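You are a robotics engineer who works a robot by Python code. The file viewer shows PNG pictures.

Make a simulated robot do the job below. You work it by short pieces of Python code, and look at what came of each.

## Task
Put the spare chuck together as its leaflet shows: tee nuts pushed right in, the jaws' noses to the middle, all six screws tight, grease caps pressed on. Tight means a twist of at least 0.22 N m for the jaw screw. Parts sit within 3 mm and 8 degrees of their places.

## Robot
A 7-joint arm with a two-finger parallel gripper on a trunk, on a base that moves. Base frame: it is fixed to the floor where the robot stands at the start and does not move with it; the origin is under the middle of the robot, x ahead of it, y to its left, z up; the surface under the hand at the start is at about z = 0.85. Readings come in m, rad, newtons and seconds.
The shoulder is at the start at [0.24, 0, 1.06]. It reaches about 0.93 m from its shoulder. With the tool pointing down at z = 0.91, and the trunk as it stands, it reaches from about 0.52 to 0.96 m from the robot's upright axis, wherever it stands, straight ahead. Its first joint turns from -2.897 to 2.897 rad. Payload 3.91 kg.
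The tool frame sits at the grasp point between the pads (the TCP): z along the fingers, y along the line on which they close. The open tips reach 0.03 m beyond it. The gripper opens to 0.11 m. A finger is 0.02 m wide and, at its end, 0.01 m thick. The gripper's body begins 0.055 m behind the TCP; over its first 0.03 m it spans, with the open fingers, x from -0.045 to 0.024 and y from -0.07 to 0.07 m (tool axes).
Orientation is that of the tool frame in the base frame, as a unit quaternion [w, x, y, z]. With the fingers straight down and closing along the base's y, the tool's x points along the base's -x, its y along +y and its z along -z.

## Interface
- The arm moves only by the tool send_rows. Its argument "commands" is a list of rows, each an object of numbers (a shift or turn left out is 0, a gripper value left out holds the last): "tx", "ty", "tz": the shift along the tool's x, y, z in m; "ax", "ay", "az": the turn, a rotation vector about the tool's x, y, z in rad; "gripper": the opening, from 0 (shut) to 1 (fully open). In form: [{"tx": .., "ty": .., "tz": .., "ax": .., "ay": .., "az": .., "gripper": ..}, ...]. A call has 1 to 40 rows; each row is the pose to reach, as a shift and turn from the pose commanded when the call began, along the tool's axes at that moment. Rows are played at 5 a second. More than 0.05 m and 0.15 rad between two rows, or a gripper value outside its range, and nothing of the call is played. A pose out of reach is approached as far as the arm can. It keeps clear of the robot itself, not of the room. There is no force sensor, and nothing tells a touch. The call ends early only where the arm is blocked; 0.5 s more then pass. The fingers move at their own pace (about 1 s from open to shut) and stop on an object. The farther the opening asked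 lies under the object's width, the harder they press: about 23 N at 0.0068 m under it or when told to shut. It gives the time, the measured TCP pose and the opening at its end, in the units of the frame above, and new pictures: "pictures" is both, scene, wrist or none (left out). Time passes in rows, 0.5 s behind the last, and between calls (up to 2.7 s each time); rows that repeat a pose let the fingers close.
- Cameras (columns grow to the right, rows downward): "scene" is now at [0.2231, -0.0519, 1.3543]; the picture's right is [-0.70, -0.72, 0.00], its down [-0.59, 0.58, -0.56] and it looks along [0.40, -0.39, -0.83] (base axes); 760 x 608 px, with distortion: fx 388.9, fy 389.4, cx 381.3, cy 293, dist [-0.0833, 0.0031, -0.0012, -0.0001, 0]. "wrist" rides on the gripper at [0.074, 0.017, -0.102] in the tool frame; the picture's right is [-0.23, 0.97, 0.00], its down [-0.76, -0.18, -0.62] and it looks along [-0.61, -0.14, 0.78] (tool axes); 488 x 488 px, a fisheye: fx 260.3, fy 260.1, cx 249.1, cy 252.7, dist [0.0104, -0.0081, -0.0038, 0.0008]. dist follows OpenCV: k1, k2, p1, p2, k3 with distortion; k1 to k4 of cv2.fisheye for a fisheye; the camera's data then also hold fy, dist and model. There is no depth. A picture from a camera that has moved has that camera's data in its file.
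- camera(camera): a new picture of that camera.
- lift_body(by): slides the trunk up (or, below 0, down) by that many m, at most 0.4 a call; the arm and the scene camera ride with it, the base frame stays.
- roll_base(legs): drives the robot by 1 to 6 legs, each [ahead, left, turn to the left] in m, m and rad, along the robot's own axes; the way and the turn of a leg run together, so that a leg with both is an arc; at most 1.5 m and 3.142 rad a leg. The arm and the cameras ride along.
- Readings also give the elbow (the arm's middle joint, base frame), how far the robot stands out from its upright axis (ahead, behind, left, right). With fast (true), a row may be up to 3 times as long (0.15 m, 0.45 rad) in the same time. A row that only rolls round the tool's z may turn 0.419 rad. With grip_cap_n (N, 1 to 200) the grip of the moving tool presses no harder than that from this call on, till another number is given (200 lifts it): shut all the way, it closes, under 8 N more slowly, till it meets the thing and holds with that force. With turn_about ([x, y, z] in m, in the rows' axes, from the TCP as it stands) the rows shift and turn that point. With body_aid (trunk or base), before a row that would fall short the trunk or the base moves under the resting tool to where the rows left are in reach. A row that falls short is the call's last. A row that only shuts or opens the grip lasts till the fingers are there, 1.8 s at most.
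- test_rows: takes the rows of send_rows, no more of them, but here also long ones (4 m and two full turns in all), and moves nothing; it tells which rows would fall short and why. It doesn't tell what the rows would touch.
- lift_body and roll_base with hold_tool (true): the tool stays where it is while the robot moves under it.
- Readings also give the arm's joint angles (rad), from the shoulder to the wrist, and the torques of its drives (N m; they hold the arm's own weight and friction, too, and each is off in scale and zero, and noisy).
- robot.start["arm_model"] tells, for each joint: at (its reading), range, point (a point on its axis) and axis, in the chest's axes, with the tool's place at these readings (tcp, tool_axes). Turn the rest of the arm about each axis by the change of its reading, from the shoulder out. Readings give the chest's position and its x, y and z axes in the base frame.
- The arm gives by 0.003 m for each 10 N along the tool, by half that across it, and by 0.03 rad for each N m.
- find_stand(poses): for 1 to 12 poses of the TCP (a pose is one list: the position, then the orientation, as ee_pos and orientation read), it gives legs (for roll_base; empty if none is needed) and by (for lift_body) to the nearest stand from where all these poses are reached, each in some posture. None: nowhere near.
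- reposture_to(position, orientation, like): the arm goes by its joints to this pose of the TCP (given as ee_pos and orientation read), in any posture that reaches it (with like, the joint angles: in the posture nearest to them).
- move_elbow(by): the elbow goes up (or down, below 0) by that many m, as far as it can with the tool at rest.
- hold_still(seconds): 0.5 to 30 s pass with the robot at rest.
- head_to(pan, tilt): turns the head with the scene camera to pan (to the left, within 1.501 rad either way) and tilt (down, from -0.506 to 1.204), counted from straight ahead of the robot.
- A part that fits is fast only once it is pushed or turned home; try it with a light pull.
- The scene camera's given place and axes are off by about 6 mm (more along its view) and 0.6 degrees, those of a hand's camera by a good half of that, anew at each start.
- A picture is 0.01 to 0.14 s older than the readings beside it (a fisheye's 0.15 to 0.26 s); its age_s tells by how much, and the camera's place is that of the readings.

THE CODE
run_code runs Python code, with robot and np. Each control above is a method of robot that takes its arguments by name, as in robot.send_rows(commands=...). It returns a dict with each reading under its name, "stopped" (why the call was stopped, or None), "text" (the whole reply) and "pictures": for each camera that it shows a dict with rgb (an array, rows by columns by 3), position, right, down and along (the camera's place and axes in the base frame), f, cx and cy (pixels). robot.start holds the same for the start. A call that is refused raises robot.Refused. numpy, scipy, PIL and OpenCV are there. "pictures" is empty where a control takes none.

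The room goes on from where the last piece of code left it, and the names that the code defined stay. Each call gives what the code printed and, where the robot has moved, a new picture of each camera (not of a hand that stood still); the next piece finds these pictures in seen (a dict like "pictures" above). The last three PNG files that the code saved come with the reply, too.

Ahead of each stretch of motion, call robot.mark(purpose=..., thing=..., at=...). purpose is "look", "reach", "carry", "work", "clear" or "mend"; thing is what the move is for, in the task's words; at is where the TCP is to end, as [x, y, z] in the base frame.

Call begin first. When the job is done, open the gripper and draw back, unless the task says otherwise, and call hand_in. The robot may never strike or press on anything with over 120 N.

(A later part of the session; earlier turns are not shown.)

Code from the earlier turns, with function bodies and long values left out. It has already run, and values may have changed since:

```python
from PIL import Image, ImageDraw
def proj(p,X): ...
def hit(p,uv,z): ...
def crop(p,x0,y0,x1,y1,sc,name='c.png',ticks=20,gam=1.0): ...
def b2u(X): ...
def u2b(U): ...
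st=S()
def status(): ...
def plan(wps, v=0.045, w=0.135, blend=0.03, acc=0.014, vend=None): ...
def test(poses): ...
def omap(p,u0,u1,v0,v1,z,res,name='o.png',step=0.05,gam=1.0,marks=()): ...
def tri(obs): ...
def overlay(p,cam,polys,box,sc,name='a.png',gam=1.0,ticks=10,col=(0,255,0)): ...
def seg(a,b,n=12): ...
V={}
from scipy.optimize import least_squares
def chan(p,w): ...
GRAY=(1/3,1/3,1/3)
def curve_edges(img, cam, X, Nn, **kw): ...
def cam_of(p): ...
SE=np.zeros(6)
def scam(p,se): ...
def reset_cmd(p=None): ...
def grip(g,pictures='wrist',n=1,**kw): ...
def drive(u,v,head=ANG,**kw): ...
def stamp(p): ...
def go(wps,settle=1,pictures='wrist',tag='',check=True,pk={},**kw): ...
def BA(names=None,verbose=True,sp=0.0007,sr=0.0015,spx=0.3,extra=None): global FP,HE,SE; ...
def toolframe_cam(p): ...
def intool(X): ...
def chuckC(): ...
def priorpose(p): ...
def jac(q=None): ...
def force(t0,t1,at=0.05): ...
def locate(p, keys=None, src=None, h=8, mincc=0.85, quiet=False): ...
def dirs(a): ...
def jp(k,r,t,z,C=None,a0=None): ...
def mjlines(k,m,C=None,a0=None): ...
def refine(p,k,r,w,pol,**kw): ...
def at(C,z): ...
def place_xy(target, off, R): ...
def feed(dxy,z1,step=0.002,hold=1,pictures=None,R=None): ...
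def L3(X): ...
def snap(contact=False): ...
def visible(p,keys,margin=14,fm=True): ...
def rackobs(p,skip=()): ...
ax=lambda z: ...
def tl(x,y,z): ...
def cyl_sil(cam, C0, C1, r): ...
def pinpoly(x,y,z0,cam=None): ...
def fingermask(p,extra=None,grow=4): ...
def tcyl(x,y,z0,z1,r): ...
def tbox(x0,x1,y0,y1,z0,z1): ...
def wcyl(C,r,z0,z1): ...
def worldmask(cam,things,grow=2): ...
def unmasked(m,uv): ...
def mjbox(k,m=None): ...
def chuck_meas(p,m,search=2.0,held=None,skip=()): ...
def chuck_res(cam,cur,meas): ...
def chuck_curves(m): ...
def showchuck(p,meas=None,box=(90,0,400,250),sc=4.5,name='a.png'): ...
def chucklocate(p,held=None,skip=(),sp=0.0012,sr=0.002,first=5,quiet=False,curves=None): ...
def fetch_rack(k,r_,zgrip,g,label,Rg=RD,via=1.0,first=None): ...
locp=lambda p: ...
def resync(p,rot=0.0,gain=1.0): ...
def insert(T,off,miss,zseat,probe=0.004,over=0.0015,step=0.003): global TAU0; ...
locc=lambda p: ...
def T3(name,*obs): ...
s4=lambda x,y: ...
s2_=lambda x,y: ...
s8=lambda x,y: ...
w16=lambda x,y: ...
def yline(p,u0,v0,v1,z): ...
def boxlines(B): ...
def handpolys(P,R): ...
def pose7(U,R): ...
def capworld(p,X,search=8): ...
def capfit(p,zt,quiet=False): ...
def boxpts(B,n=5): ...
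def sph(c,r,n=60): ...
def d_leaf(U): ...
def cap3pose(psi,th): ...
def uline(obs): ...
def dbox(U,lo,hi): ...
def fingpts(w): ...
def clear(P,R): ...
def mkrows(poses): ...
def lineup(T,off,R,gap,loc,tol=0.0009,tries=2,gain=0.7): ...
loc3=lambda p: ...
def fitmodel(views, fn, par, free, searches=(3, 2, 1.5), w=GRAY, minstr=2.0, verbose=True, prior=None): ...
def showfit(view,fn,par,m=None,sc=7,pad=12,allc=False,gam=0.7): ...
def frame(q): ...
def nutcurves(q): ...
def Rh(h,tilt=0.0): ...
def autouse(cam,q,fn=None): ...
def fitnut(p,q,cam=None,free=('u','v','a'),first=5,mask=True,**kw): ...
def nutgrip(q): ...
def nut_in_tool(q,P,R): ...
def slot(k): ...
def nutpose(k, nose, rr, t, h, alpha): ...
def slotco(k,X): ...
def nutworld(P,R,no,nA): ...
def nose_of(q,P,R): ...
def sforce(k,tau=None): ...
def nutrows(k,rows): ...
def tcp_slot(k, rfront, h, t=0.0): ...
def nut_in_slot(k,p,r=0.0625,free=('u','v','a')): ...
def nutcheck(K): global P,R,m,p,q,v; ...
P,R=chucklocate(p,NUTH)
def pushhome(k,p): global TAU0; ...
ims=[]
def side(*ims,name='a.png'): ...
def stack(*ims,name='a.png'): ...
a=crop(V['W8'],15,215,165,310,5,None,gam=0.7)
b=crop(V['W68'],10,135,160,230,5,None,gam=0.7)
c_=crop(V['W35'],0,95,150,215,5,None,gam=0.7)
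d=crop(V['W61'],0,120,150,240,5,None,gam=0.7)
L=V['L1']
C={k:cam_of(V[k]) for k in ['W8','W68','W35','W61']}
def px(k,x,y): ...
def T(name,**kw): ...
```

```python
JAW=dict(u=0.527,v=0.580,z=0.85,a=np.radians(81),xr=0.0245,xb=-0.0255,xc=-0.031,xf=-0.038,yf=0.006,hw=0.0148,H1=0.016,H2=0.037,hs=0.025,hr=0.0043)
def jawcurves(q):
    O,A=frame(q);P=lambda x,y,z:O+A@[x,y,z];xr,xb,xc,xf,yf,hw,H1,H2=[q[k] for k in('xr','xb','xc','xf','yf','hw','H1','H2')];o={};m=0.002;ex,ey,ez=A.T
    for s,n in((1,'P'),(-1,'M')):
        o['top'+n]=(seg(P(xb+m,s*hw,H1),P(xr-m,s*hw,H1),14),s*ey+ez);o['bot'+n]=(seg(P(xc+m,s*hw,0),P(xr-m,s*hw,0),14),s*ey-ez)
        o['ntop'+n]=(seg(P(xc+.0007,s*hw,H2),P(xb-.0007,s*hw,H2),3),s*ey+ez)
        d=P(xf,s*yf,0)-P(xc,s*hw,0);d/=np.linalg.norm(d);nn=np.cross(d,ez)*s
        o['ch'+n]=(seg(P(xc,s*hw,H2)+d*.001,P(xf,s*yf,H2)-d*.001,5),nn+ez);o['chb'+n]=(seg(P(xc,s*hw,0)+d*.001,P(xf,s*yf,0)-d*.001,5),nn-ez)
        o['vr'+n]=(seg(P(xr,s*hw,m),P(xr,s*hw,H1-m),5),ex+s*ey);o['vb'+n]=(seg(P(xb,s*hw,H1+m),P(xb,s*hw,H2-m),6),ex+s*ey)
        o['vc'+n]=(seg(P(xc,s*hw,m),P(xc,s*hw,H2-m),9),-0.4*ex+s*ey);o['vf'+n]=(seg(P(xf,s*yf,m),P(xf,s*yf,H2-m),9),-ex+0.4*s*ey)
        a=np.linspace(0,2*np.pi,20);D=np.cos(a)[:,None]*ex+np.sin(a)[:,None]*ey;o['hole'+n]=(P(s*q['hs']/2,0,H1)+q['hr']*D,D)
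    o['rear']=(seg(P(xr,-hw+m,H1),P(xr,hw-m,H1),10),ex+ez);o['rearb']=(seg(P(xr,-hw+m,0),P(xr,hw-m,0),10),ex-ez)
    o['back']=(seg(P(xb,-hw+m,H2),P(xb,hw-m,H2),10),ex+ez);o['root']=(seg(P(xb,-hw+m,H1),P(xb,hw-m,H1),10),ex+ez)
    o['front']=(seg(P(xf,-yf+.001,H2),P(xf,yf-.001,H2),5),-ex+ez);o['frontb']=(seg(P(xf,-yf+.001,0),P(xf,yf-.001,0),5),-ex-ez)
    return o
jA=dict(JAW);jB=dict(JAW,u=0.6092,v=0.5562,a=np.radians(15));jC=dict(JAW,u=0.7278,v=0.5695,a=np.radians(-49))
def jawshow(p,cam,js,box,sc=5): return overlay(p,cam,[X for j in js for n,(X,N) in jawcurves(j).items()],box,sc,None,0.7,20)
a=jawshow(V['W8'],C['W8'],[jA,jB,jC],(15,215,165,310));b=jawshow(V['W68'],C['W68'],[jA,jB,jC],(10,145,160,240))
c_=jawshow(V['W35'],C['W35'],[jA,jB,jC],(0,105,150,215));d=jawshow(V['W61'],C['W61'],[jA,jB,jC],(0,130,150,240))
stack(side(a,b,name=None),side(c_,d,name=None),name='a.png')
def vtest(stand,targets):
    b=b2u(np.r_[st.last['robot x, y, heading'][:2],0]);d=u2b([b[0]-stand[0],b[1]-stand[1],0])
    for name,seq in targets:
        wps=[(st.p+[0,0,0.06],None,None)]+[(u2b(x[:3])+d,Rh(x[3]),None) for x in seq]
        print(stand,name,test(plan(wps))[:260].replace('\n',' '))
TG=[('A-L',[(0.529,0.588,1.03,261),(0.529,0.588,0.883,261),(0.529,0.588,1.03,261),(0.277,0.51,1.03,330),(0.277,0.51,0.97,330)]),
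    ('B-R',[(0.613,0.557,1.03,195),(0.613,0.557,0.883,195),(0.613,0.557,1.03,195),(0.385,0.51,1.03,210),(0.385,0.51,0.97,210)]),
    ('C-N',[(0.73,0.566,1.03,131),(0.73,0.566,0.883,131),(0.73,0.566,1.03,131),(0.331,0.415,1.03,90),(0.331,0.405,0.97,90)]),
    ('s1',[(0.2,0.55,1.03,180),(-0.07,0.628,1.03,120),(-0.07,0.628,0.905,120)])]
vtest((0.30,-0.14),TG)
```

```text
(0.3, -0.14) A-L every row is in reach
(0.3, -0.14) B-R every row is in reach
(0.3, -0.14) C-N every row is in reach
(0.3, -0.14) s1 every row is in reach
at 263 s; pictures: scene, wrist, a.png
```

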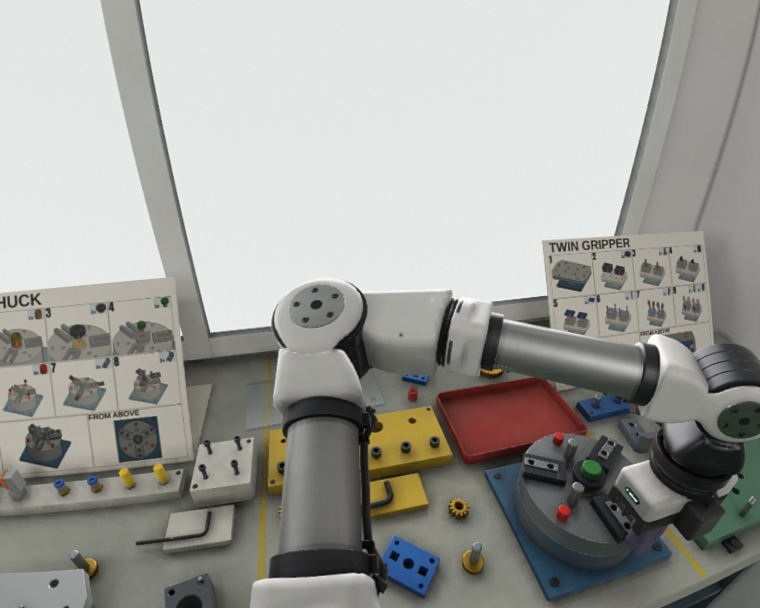

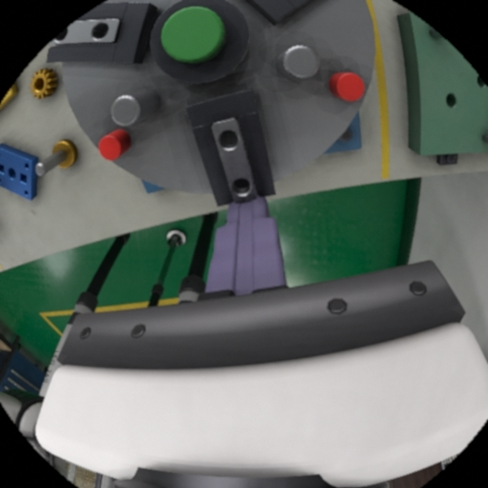

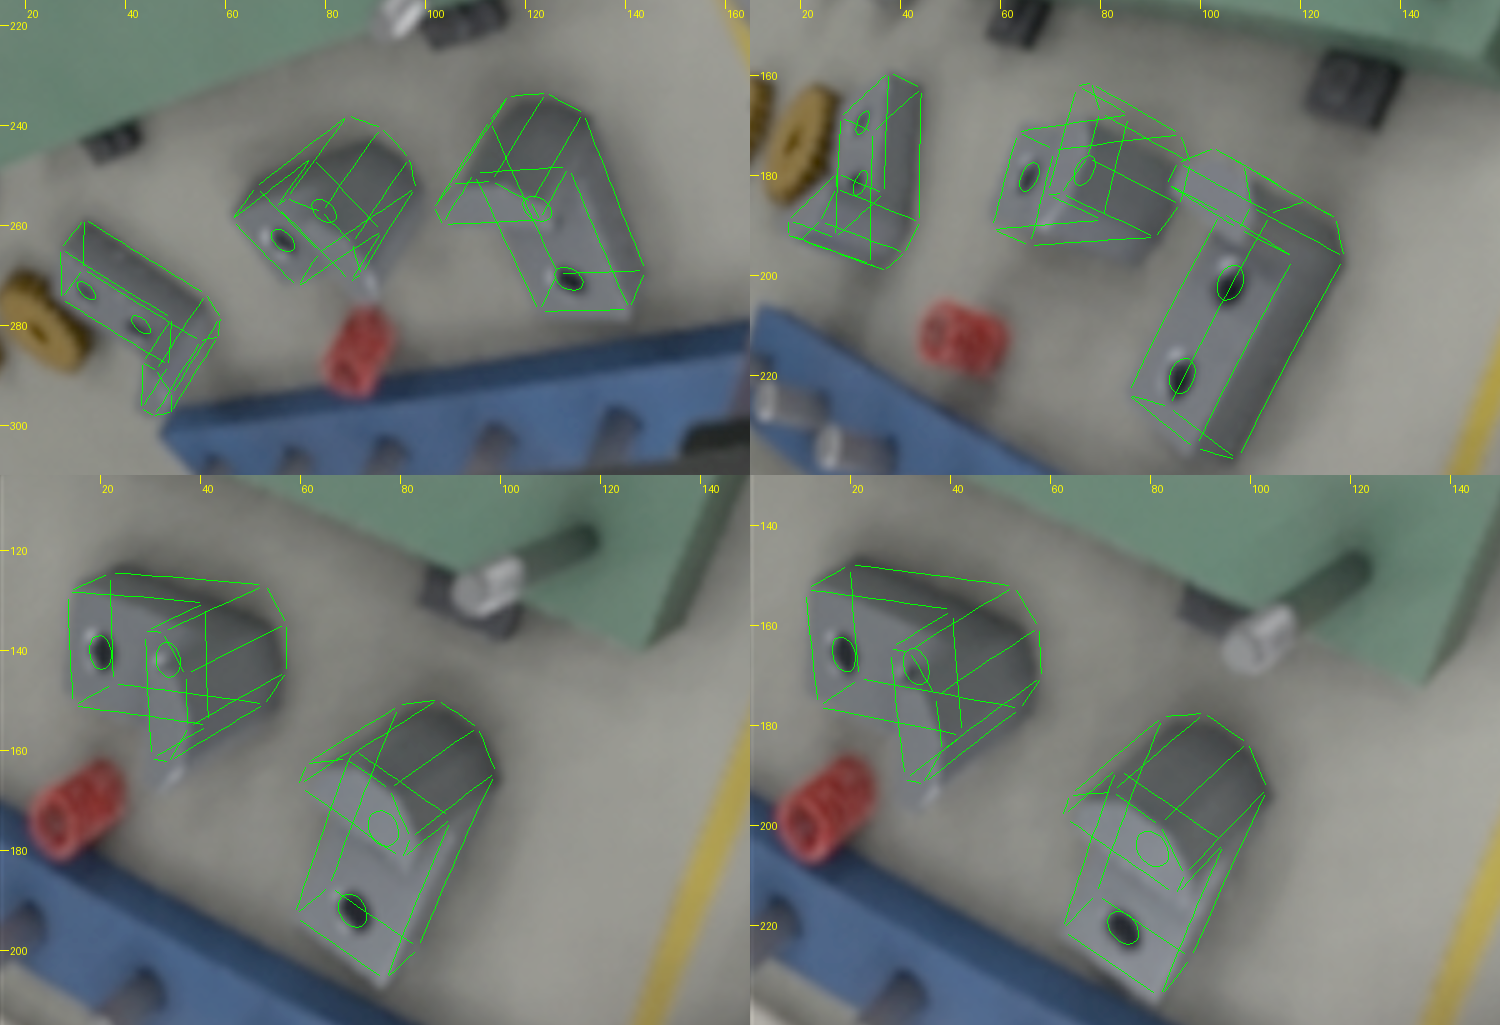

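```python
from scipy.spatial import ConvexHull
def jawbodies(q,shr=0.0004):
    O,A=frame(q);xr,xb,xc,xf,yf,hw,H1,H2=[q[k] for k in('xr','xb','xc','xf','yf','hw','H1','H2')];s=shr
    b1=np.array([[x,y,z] for x in(xb-0.002,xr-s) for y in(-hw+s,hw-s) for z in(s,H1-s)])
    b2=np.array([[x,sg*y,z] for x,y in((xb-s,hw-s),(xc+s/2,hw-s),(xf+s,yf-s/2)) for sg in(-1,1) for z in(s,H2-s)])
    return [O+b@A.T for b in(b1,b2)]
def hidden(X,eye,bodies):
    X=np.atleast_2d(X);D=eye-X;h=np.zeros(len(X),bool)
    for b in bodies:
        E=ConvexHull(b).equations;a=X@E[:,:3].T+E[:,3];d=D@E[:,:3].T
        with np.errstate(divide='ignore',invalid='ignore'): t=-a/d
        lo=np.where(d<0,t,0).max(1);hi=np.where(d>0,t,1).min(1);h|=(np.maximum(lo,0)<np.minimum(hi,1))
    return h
def fitvis(views,fn,bodies,par,free,searches=(3,2,1.5),occ=(),skip=(),only=None,verbose=True,prior=None,minstr=1.5,pols={}):
    # views: (picture, camera, mask); only edges that the part itself does not hide are measured
    par=dict(par)
    for srch in searches:
        cur=fn(par);B=bodies(par)+list(occ);ms=[]
        for p,cam,M in views:
            img=255*(np.maximum(chan(p,GRAY),0)/255)**0.8;m=[]
            for n,(X,N) in cur.items():
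                if any(n.startswith(s) for s in skip) or (only and not any(n.startswith(s) for s in only)): continue
                uv=proj(cam,X);ok=~hidden(X,cam['position'],B)&(uv.min(1)>4)&(uv[:,0]<p['rgb'].shape[1]-5)&(uv[:,1]<p['rgb'].shape[0]-5)
                if M is not None: ok&=unmasked(M,uv)
                if ok.sum()<2: continue
                e,k2,s=curve_edges(img,cam,X,np.broadcast_to(N,X.shape),search=srch,pol=pols.get(n,1 if n.startswith('hole') else 0),minstr=minstr);ok&=k2
                if ok.any(): m.append((n,np.where(ok)[0],e[ok]))
            ms.append(m)
        def f(x):
            q=dict(par);q.update(zip(free,x));c=fn(q);r=np.concatenate([chuck_res(v[1],c,m) for v,m in zip(views,ms) if m]);s_=0.4*max(1,srch/2.5);r=np.sign(r)*s_*np.sqrt(np.log1p((r/s_)**2))
            return r if prior is None else np.r_[r,[0.6*(q[k]-v[0])/v[1] for k,v in prior.items()]]
        s=least_squares(f,[par[k] for k in free],x_scale=1e-3);par.update(zip(free,map(float,s.x)))
    if verbose: print({k:round(par[k]*1e3,2) for k in free},'n',len(s.fun),'med %.2f'%np.median(np.abs(s.fun)))
    return par,ms
def showvis(p,cam,fn,bodies,par,m=None,sc=6,pad=12,gam=0.7,occ=()):
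    cur=fn(par);B=bodies(par)+list(occ);uv=np.vstack([proj(cam,X) for X,N in cur.values()]);box=[int(v) for v in (*(uv.min(0)-pad),*(uv.max(0)+pad))];L=[]
    for n,(X,N) in cur.items():
        ok=~hidden(X,cam['position'],B);i=np.where(ok)[0]
        for g in np.split(i,np.where(np.diff(i)>1)[0]+1):
            if len(g)>1: L.append(X[g])
    im=overlay(p,cam,L,box,sc,None,gam);d=ImageDraw.Draw(im)
    for n,i,e in m or []:
        for q in (e-box[:2])*sc: d.ellipse([q[0]-1.5,q[1]-1.5,q[0]+1.5,q[1]+1.5],fill=(255,0,0))
    return im
vs=[(V[k],C[k],None) for k in C]
jA,ms=fitvis(vs,jawcurves,jawbodies,dict(jA,xr=0.026,xb=-0.024,xc=-0.029,xf=-0.0365,hr=0.0035),['u','v','a','xr','xb','xc','xf','yf','hw','H1','H2','hr'],searches=(2,1.5,1.5))
SH={k:jA[k] for k in JAW if k not in 'uvza'}
jB,msB=fitvis(vs,jawcurves,jawbodies,dict(jB,**SH,u=0.6088,v=0.5588,a=np.radians(4)),['u','v','a'],searches=(3,2,1.5))
jC,msC=fitvis(vs[:2],jawcurves,jawbodies,dict(jC,**SH),['u','v','a'],searches=(3,2,1.5))
stack(side(*[showvis(v[0],v[1],jawcurves,jawbodies,jA,m) for v,m in zip(vs,ms)],name=None),side(*[showvis(v[0],v[1],jawcurves,jawbodies,jB,m) for v,m in zip(vs,msB)],name=None),name='a.png')
side(crop(V['S8'],380,200,700,480,3,None),crop(V['S20'],520,220,760,480,3,None),name='b.png')
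```

```text
{'u': 526.05, 'v': 580.34, 'a': 1373.11, 'xr': 26.2, 'xb': -23.54, 'xc': -30.53, 'xf': -37.08, 'yf': 6.04, 'hw': 15.13, 'H1': 16.68, 'H2': 36.51, 'hr': 4.28} n 602 med 0.27
{'u': 608.36, 'v': 558.42, 'a': 50.51} n 571 med 0.31
{'u': 728.85, 'v': 570.21, 'a': -966.72} n 307 med 0.22
at 263 s; pictures: a.png, b.png
```

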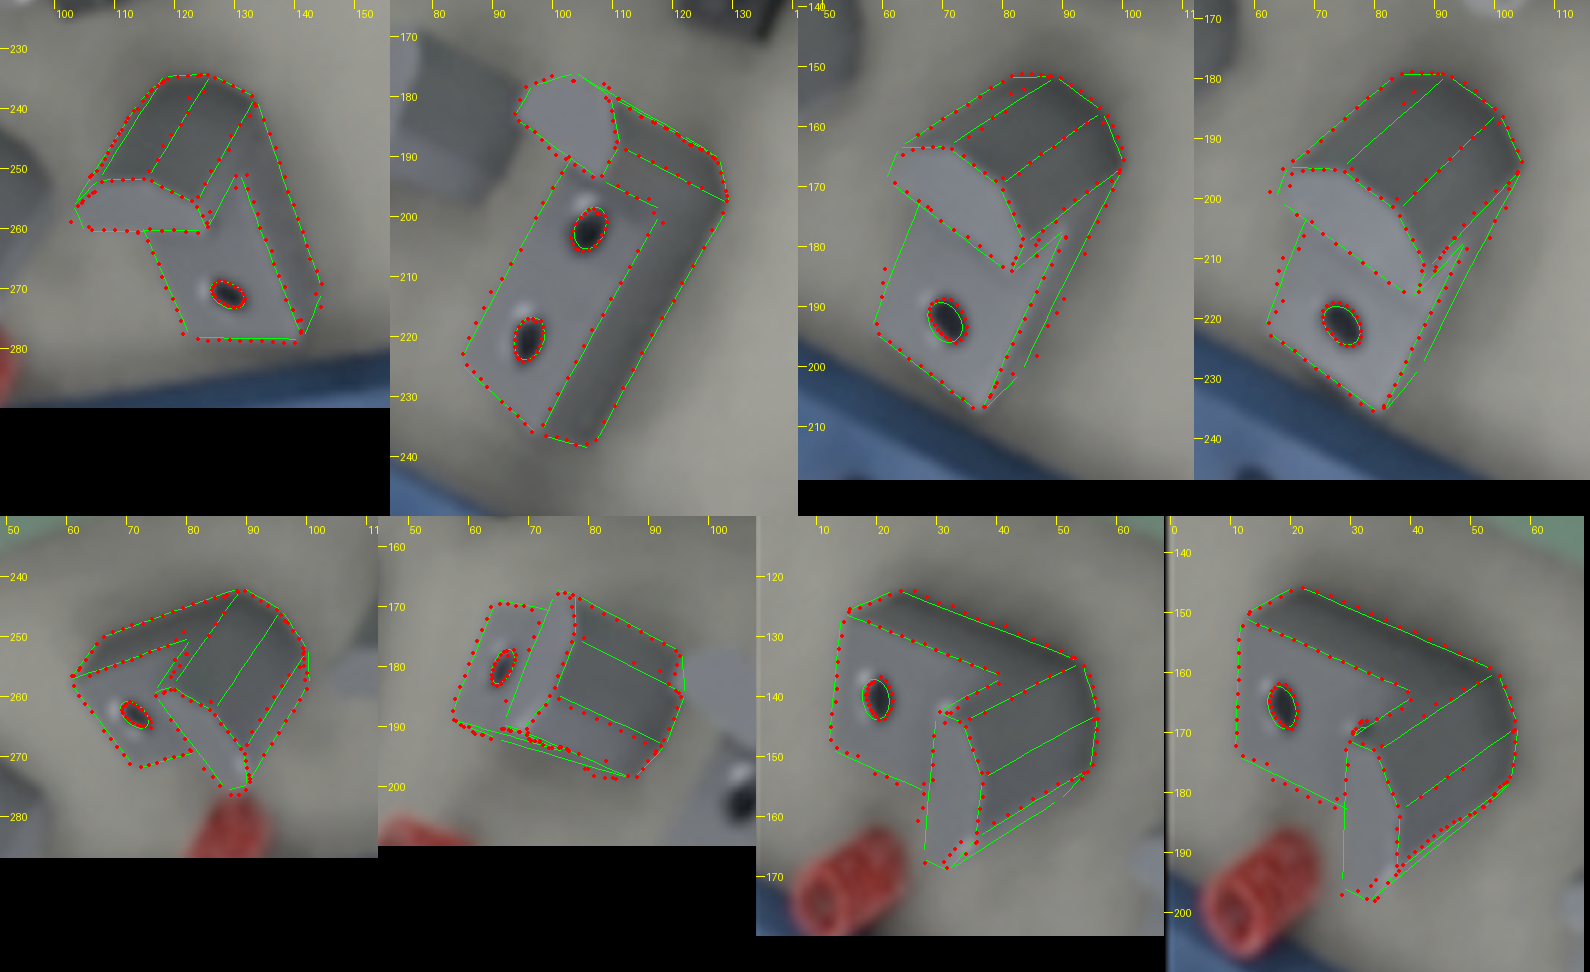

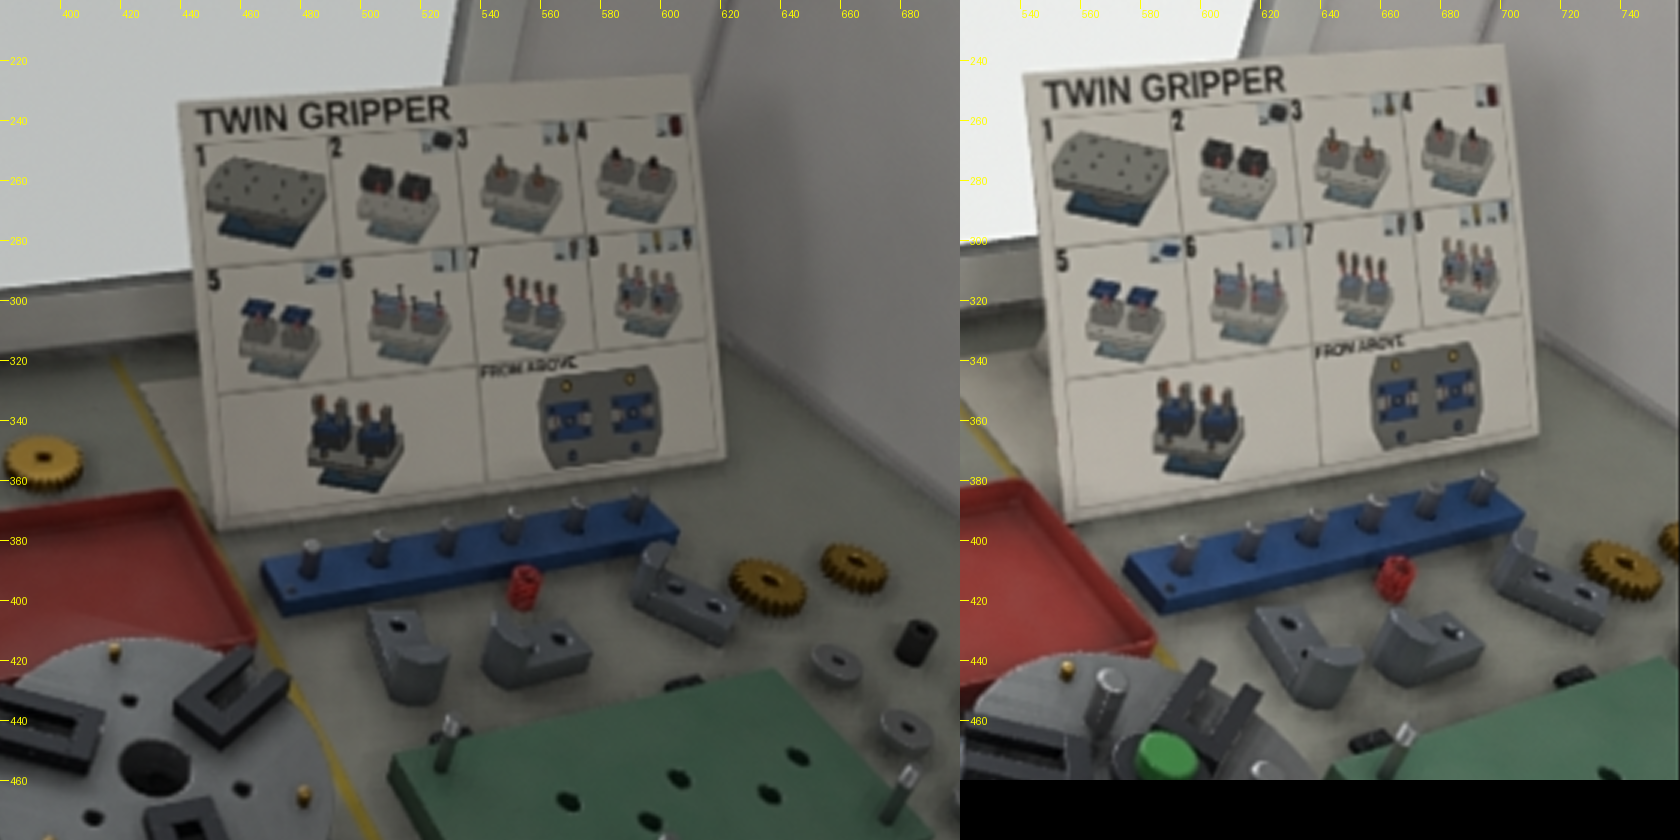

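```python
c8=scam(V['S8'],SE);c20=scam(V['S20'],SE)
f8=lambda x,y:(380+x/3,200+y/3);f20=lambda x,y:(520+(x-960)/3,220+y/3)
for n,a,b in [('leaf TL',(178,101),(1022,73)),('leaf TR',(689,73),(1503,44)),('leaf BL',(217,528),(1067,523)),('leaf BR',(726,459),(1539,435)),('rack pin1',(312,546),(1187,541)),('rack pin6',(637,494),(1486,475)),('green pin',(451,722),(1406,732)),('spring',(525,573),(1397,564)),('gear',(769,580),(1621,556)),('C rear hole',(716,606),(1585,588)),('A rear hole',(398,626),(1289,623)),('green corner',(775,670),(1664,657))]:
    X,e=tri([(c8,f8(*a)),(c20,f20(*b))]);print(n,b2u(X),e)
c=dict(c8);c['rgb']=V['S8']['rgb'];omap(c,0.44,0.84,0.44,0.74,0.86,0.0003,'a.png',marks=[(j['u'],j['v']) for j in(jA,jB,jC)])
```

```text
leaf TL [0.4635 0.8724 1.1088] [array([-0. ,  0.2]), array([ 0. , -0.2])]
leaf TR [0.8808 0.8569 1.11  ] [array([-0.1,  0.3]), array([ 0.1, -0.3])]
leaf BL [0.4557 0.7115 0.8548] [array([-0.1,  0.6]), array([ 0.1, -0.6])]
leaf BR [0.877  0.7047 0.8503] [array([ 0., -0.]), array([-0.,  0.])]
rack pin1 [0.4967 0.6531 0.8824] [array([-0. ,  0.2]), array([ 0. , -0.2])]
rack pin6 [0.7418 0.6502 0.8845] [array([ 0. , -0.3]), array([-0. ,  0.3])]
green pin [0.4977 0.4866 0.9045] [array([-0. ,  0.2]), array([ 0. , -0.2])]
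spring [0.6311 0.6115 0.8685] [array([-0. ,  0.2]), array([ 0. , -0.2])]
gear [0.8046 0.5792 0.8563] [array([ 0.1, -1.1]), array([-0. ,  1.1])]
C rear hole [0.7425 0.5607 0.8634] [array([ 0.1, -0.7]), array([-0. ,  0.7])]
A rear hole [0.5296 0.5917 0.8644] [array([ 0. , -0.1]), array([-0. ,  0.1])]
green corner [0.7317 0.4983 0.8707] [array([ 0. , -0.2]), array([-0. ,  0.2])]
at 263 s; pictures: a.png
```

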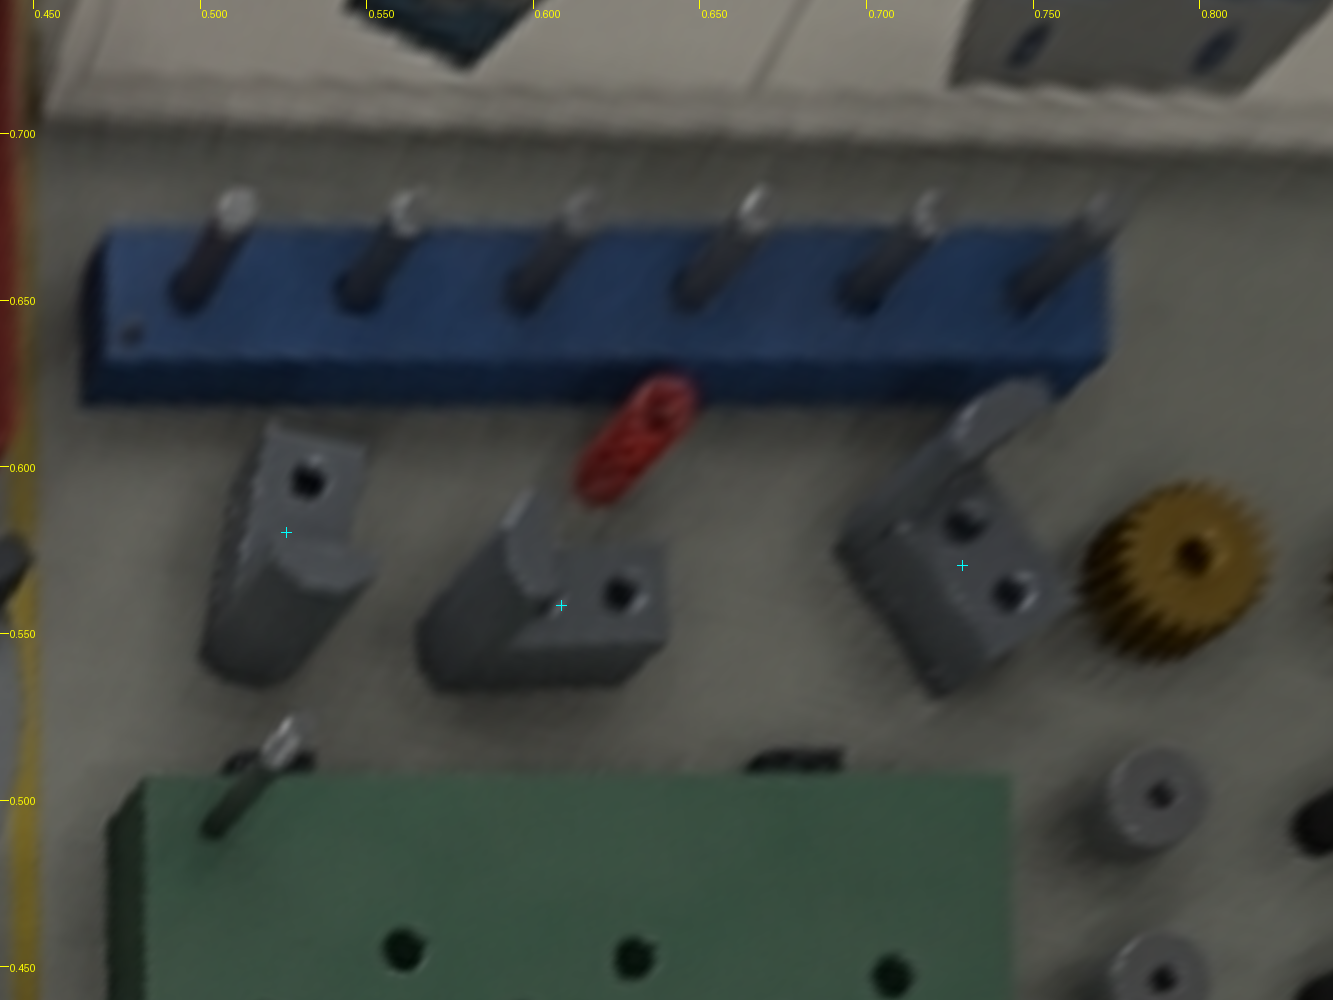

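```python
Pb=tcp_slot('N',0.096,0.010)[0]
robot.mark(purpose="clear",thing="tee nut",at=L3(u2b([0.30,0.47,1.05])))
go([(Pb,st.R,0.0,0.012),(at(Pb,1.045),st.R,0.2),(u2b([0.27,0.56,1.05]),Rh(262),0.38)],settle=0,blend=0.05,pictures=None);status()
JG=-0.005;JZ=0.884
def jawgrip(q):
    O,A=frame(q);return at(O+JG*A[:,0],JZ),Rh(np.degrees(q['a'])+180)
G,Rg=jawgrip(jA);robot.mark(purpose="reach",thing="jaw",at=L3(G))
r=drive(0.30,-0.14);status();p=snap();reset_cmd(p);print(b2u(st.p))
c=cam_of(p);jawshow(p,c,[jA,jB,jC],(40,20,420,330),3).save('a.png')
```

```text
t 266.2 stopped None | uvz [0.2695 0.5578 1.0509] err mm [-1.2  1.8  0.9] rot mrad [0.  0.  0.5] w 0.0448 
 q [-0.278  1.876  1.272  1.824  1.194  1.768 -1.492] base [-0.008, 0.0326, -0.732] chest z 1.0545 elbow [-0.0798  0.5476  1.1714]
base uv [ 0.3    -0.1396] heading -0.729
t 269.4 stopped None | uvz [0.5914 0.4488 1.0507] err mm [-3.  -3.1  0.7] rot mrad [ 0.8  1.8 -0.7] w 0.0418 
 q [-0.276  1.874  1.272  1.822  1.194  1.768 -1.492] base [-0.3041, -0.1304, -0.729] chest z 1.0545 elbow [0.239  0.4368 1.1741]
[0.5916 0.449  1.0505]
at 269 s; pictures: scene, wrist, a.png
```

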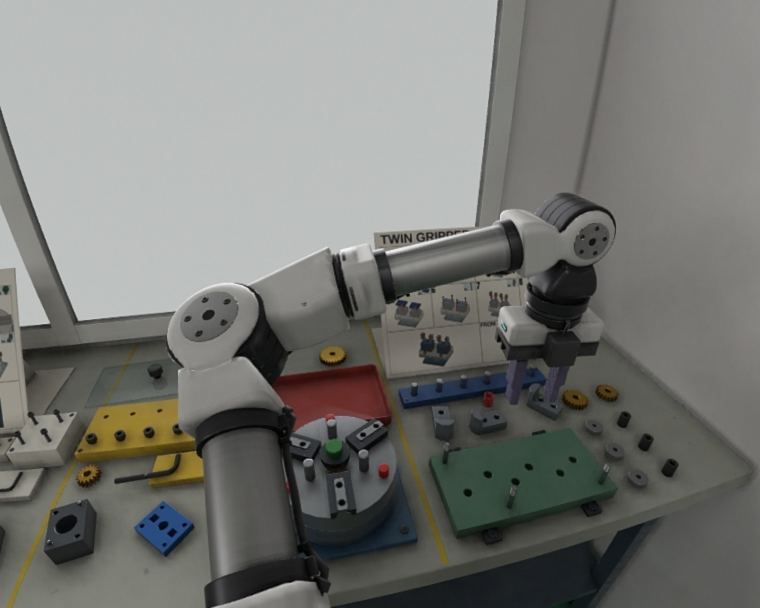

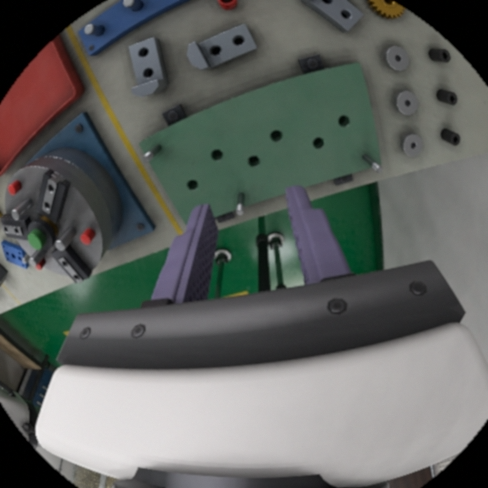

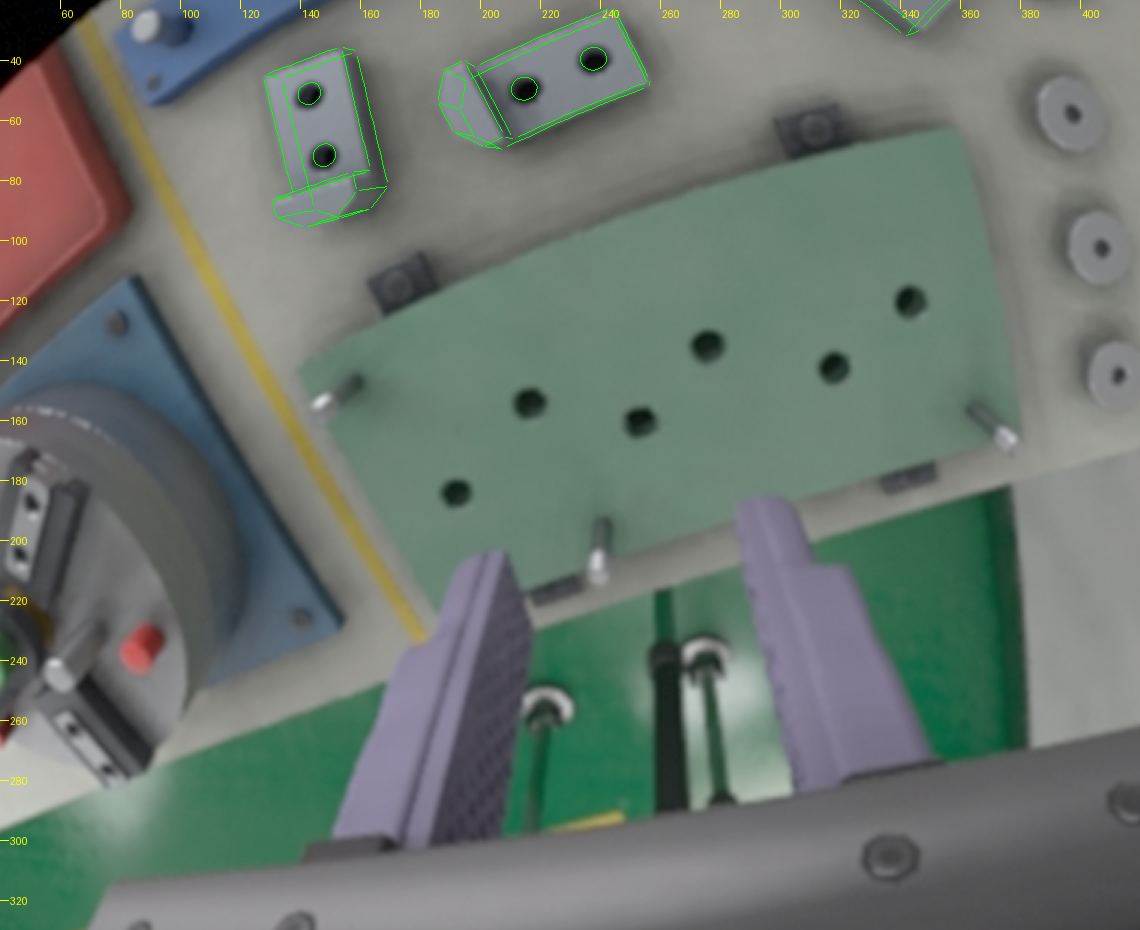

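```python
V['J0']=p
go([(at(G,0.99),Rg,0.38),(at(G,0.915),Rg,0.38,0.025)],settle=3,blend=0.05);status()
def jawlook(q,free=('u','v','a'),dz=0.0007,**kw):
    global p,P,R,ms
    p=snap();P,R=priorpose(p);p['pose']=(P-[0,0,dz],R);P,R=p['pose'];c=cam_of(p);M=fingermask(p,grow=2)
    q,_=fitvis([(p,c,M)],jawcurves,jawbodies,q,list(free),searches=(5,3),only=('hole',),verbose=False)
    q,ms=fitvis([(p,c,M)],jawcurves,jawbodies,q,list(free),searches=(2,1.5),**kw)
    side(showvis(p,c,jawcurves,jawbodies,q,ms[0]),crop(p,170,70,330,240,5,None,gam=0.7));return q
q=jawlook(jA);print((q['u']-jA['u'])*1e3,(q['v']-jA['v'])*1e3,np.degrees(q['a']-jA['a']))
```

```text
t 272.5 stopped None | uvz [0.5234 0.576  0.9156] err mm [1.5 0.9 0.6] rot mrad [-5.4 -1.8  5.8] w 0.0418 
 q [-0.417  1.663  1.482  1.698  1.468  1.644 -1.096] base [-0.3044, -0.1305, -0.729] chest z 1.0526 elbow [0.1887 0.4429 1.0874]
{'u': 526.05, 'v': 580.13, 'a': 1367.37} n 154 med 0.32
0.0018934763656996978 -0.2122831734574504 -0.3286981090784043
at 272 s; pictures: scene, wrist, a.png
```

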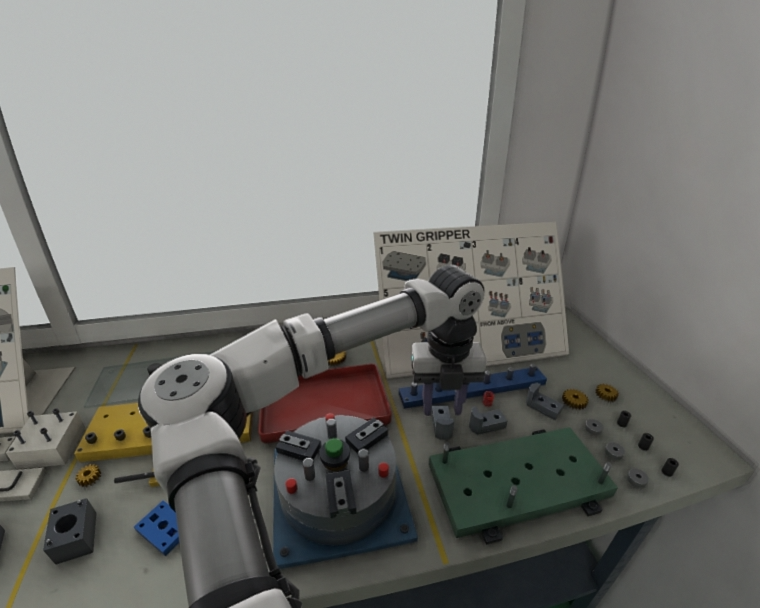

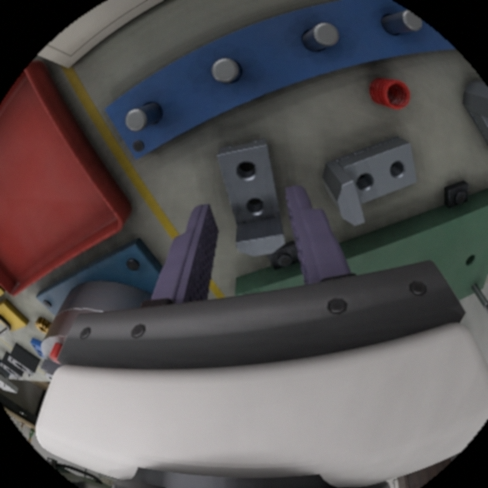

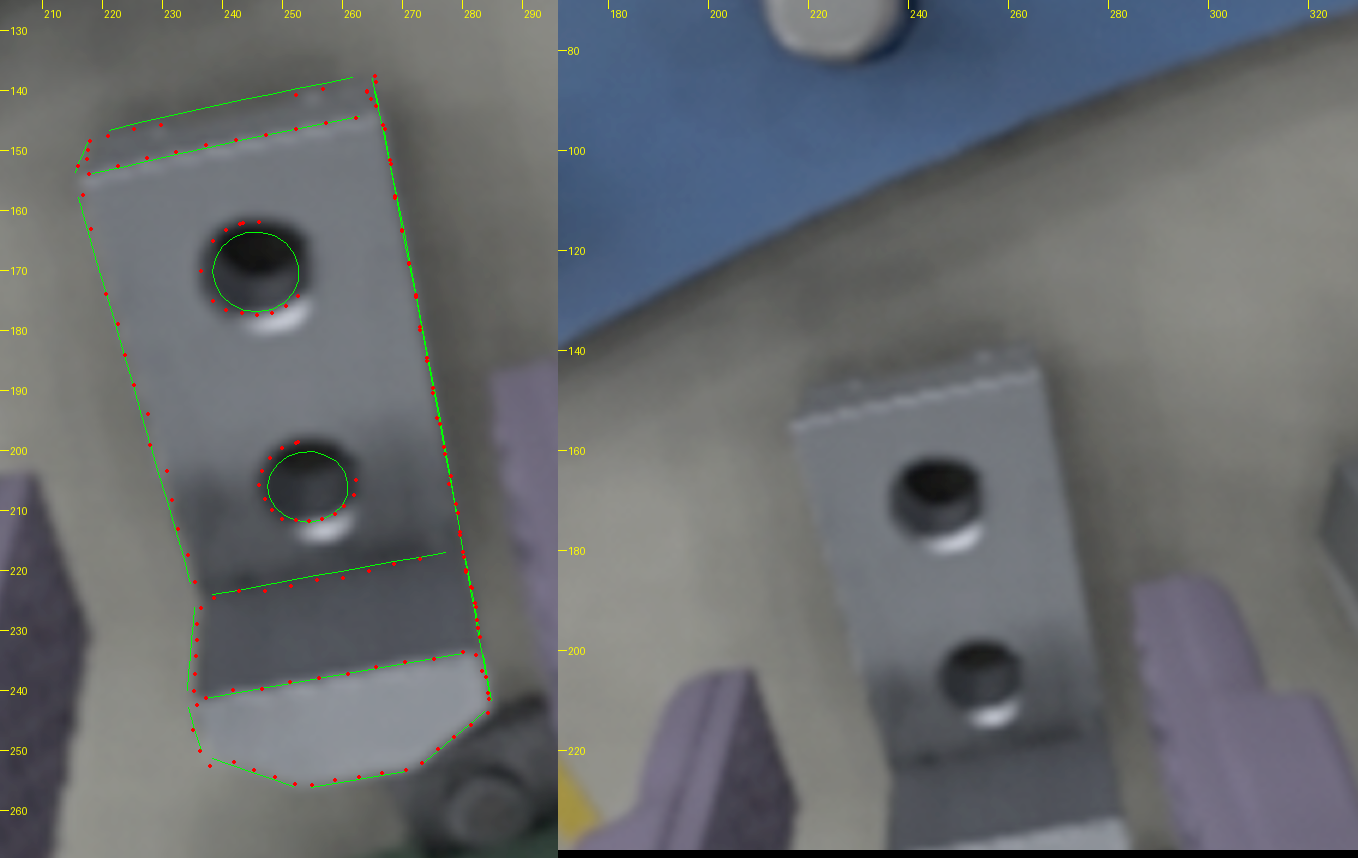

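```python
_jc=jawcurves
def jawcurves(q):
    o=_jc(q);O,A=frame(q);a=np.linspace(0,2*np.pi,20);D=np.cos(a)[:,None]*A[:,0]+np.sin(a)[:,None]*A[:,1]
    for s,n in((1,'P'),(-1,'M')): o['hole'+n]=(O+A@[s*q['hs']/2+q.get('ho',0),0,q['H1']]+q['hr']*D,D)
    return o
c=cam_of(p);M=fingermask(p,grow=2)
q2,ms=fitvis([(p,c,M)],jawcurves,jawbodies,dict(q,hr=0.005,ho=0.0007),['u','v','a','hr','ho','hs','hw','xr'],searches=(2,1.5,1.5))
W94=p
side(showvis(p,c,jawcurves,jawbodies,q2,ms[0]),Image.fromarray(np.clip((np.array(crop(p,205,125,280,190,12,None,10)).astype(float)-50)*3,0,255).astype(np.uint8)))
```

```text
{'u': 526.26, 'v': 580.13, 'a': 1369.57, 'hr': 5.17, 'ho': 0.55, 'hs': 24.77, 'hw': 14.82, 'xr': 26.24} n 166 med 0.20
at 272 s; pictures: a.png
```

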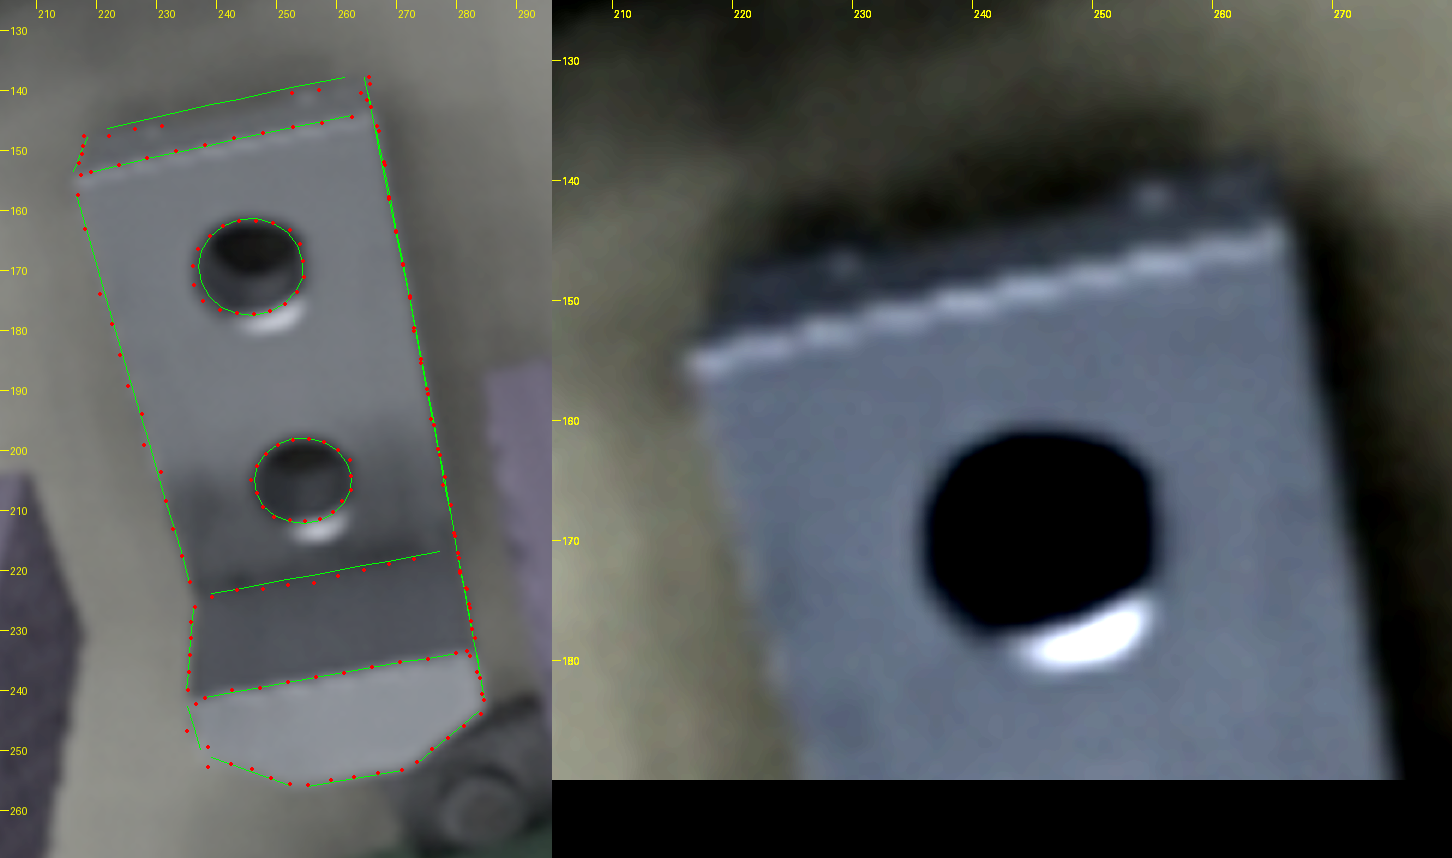

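```python
def jawcurves(q):
    o=_jc(q);O,A=frame(q);a=np.linspace(0,2*np.pi,20);D=np.cos(a)[:,None]*A[:,0]+np.sin(a)[:,None]*A[:,1]
    for s,n in((1,'P'),(-1,'M')): o['hole'+n]=(O+A@[s*q['hs']/2,0,q['H1']-0.0011]+q['hr']*D,D)
    return o
SH.update(hr=0.00515,hw=0.0149)
for j in(jA,jB,jC): j.update(SH)
jA.update(u=q2['u'],v=q2['v'],a=q2['a'])
print(resync(p,0.7)*1e3);G,Rg=jawgrip(jA)
go([(at(G,0.900),Rg,0.38,0.01),(G,Rg,0.38,0.008)],settle=0,acc=0.008,pictures=None,check=False)
TAUE=np.array(st.last['joint torques'])
grip(0.0,n=2);print(st.w)
q=jawlook(jA);jo,jAx=nut_in_tool(q,P,R);print(jo*1e3,jAx)
```

```text
[ 1.1584  0.6198 -0.4596]
0.0297
Traceback (most recent call last):
  File "code140", line 13, in <module>
    q=jawlook(jA);jo,jAx=nut_in_tool(q,P,R);print(jo*1e3,jAx)
  File "code138", line 7, in jawlook
    q,_=fitvis([(p,c,M)],jawcurves,jawbodies,q,list(free),searches=(5,3),only=('hole',),verbose=False)
        ~~~~~~^^^^^^^^^^^^^^^^^^^^^^^^^^^^^^^^^^^^^^^^^^^^^^^^^^^^^^^^^^^^^^^^^^^^^^^^^^^^^^^^^^^^^^^^
  File "code135", line 33, in fitvis
    s=least_squares(f,[par[k] for k in free],x_scale=1e-3);par.update(zip(free,map(float,s.x)))
  File "code135", line 31, in f
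    q=dict(par);q.update(zip(free,x));c=fn(q);r=np.concatenate([chuck_res(v[1],c,m) for v,m in zip(views,ms) if m]);s_=0.4*max(1,srch/2.5);r=np.sign(r)*s_*np.sqrt(np.log1p((r/s_)**2))
                                                ~~~~~~~~~~~~~~^^^^^^^^^^^^^^^^^^^^^^^^^^^^^^^^^^^^^^^^^^^^^^^^^^^^^
ValueError: need at least one array to concatenate
at 275 s; pictures: scene, wrist
```

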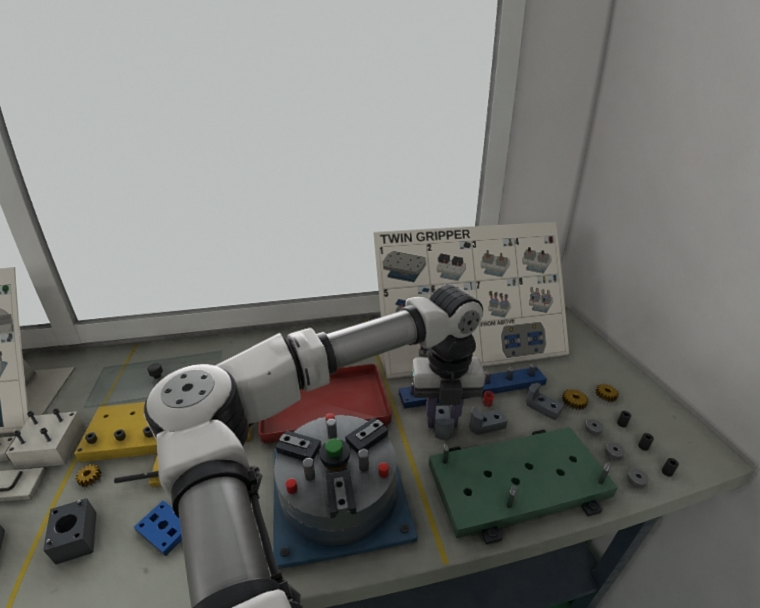

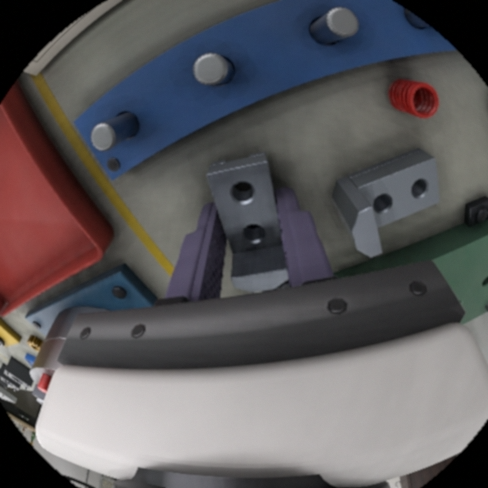

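```python
def jawbodies(q,shr=0.0004):
    O,A=frame(q);xr,xb,xc,xf,yf,hw,H1,H2=[q[k] for k in('xr','xb','xc','xf','yf','hw','H1','H2')];s=shr
    b1=np.array([[x,y,z] for x in(xb-0.002,xr-s) for y in(-hw+s,hw-s) for z in(s,H1-0.0013)])
    b2=np.array([[x,sg*y,z] for x,y in((xb-s,hw-s),(xc+s/2,hw-s),(xf+s,yf-s/2)) for sg in(-1,1) for z in(s,H2-s)])
    return [O+b@A.T for b in(b1,b2)]
q=jawlook(jA);jo,jAx=nut_in_tool(q,P,R);print(jo*1e3,jAx)
```

```text
{'u': 527.37, 'v': 580.04, 'a': 1372.85} n 101 med 0.23
[ 4.8962  0.3128 33.1968] [[ 1.     -0.0042  0.0014]
 [-0.0042 -1.      0.0022]
 [ 0.0014 -0.0022 -1.    ]]
at 275 s; pictures: a.png
```

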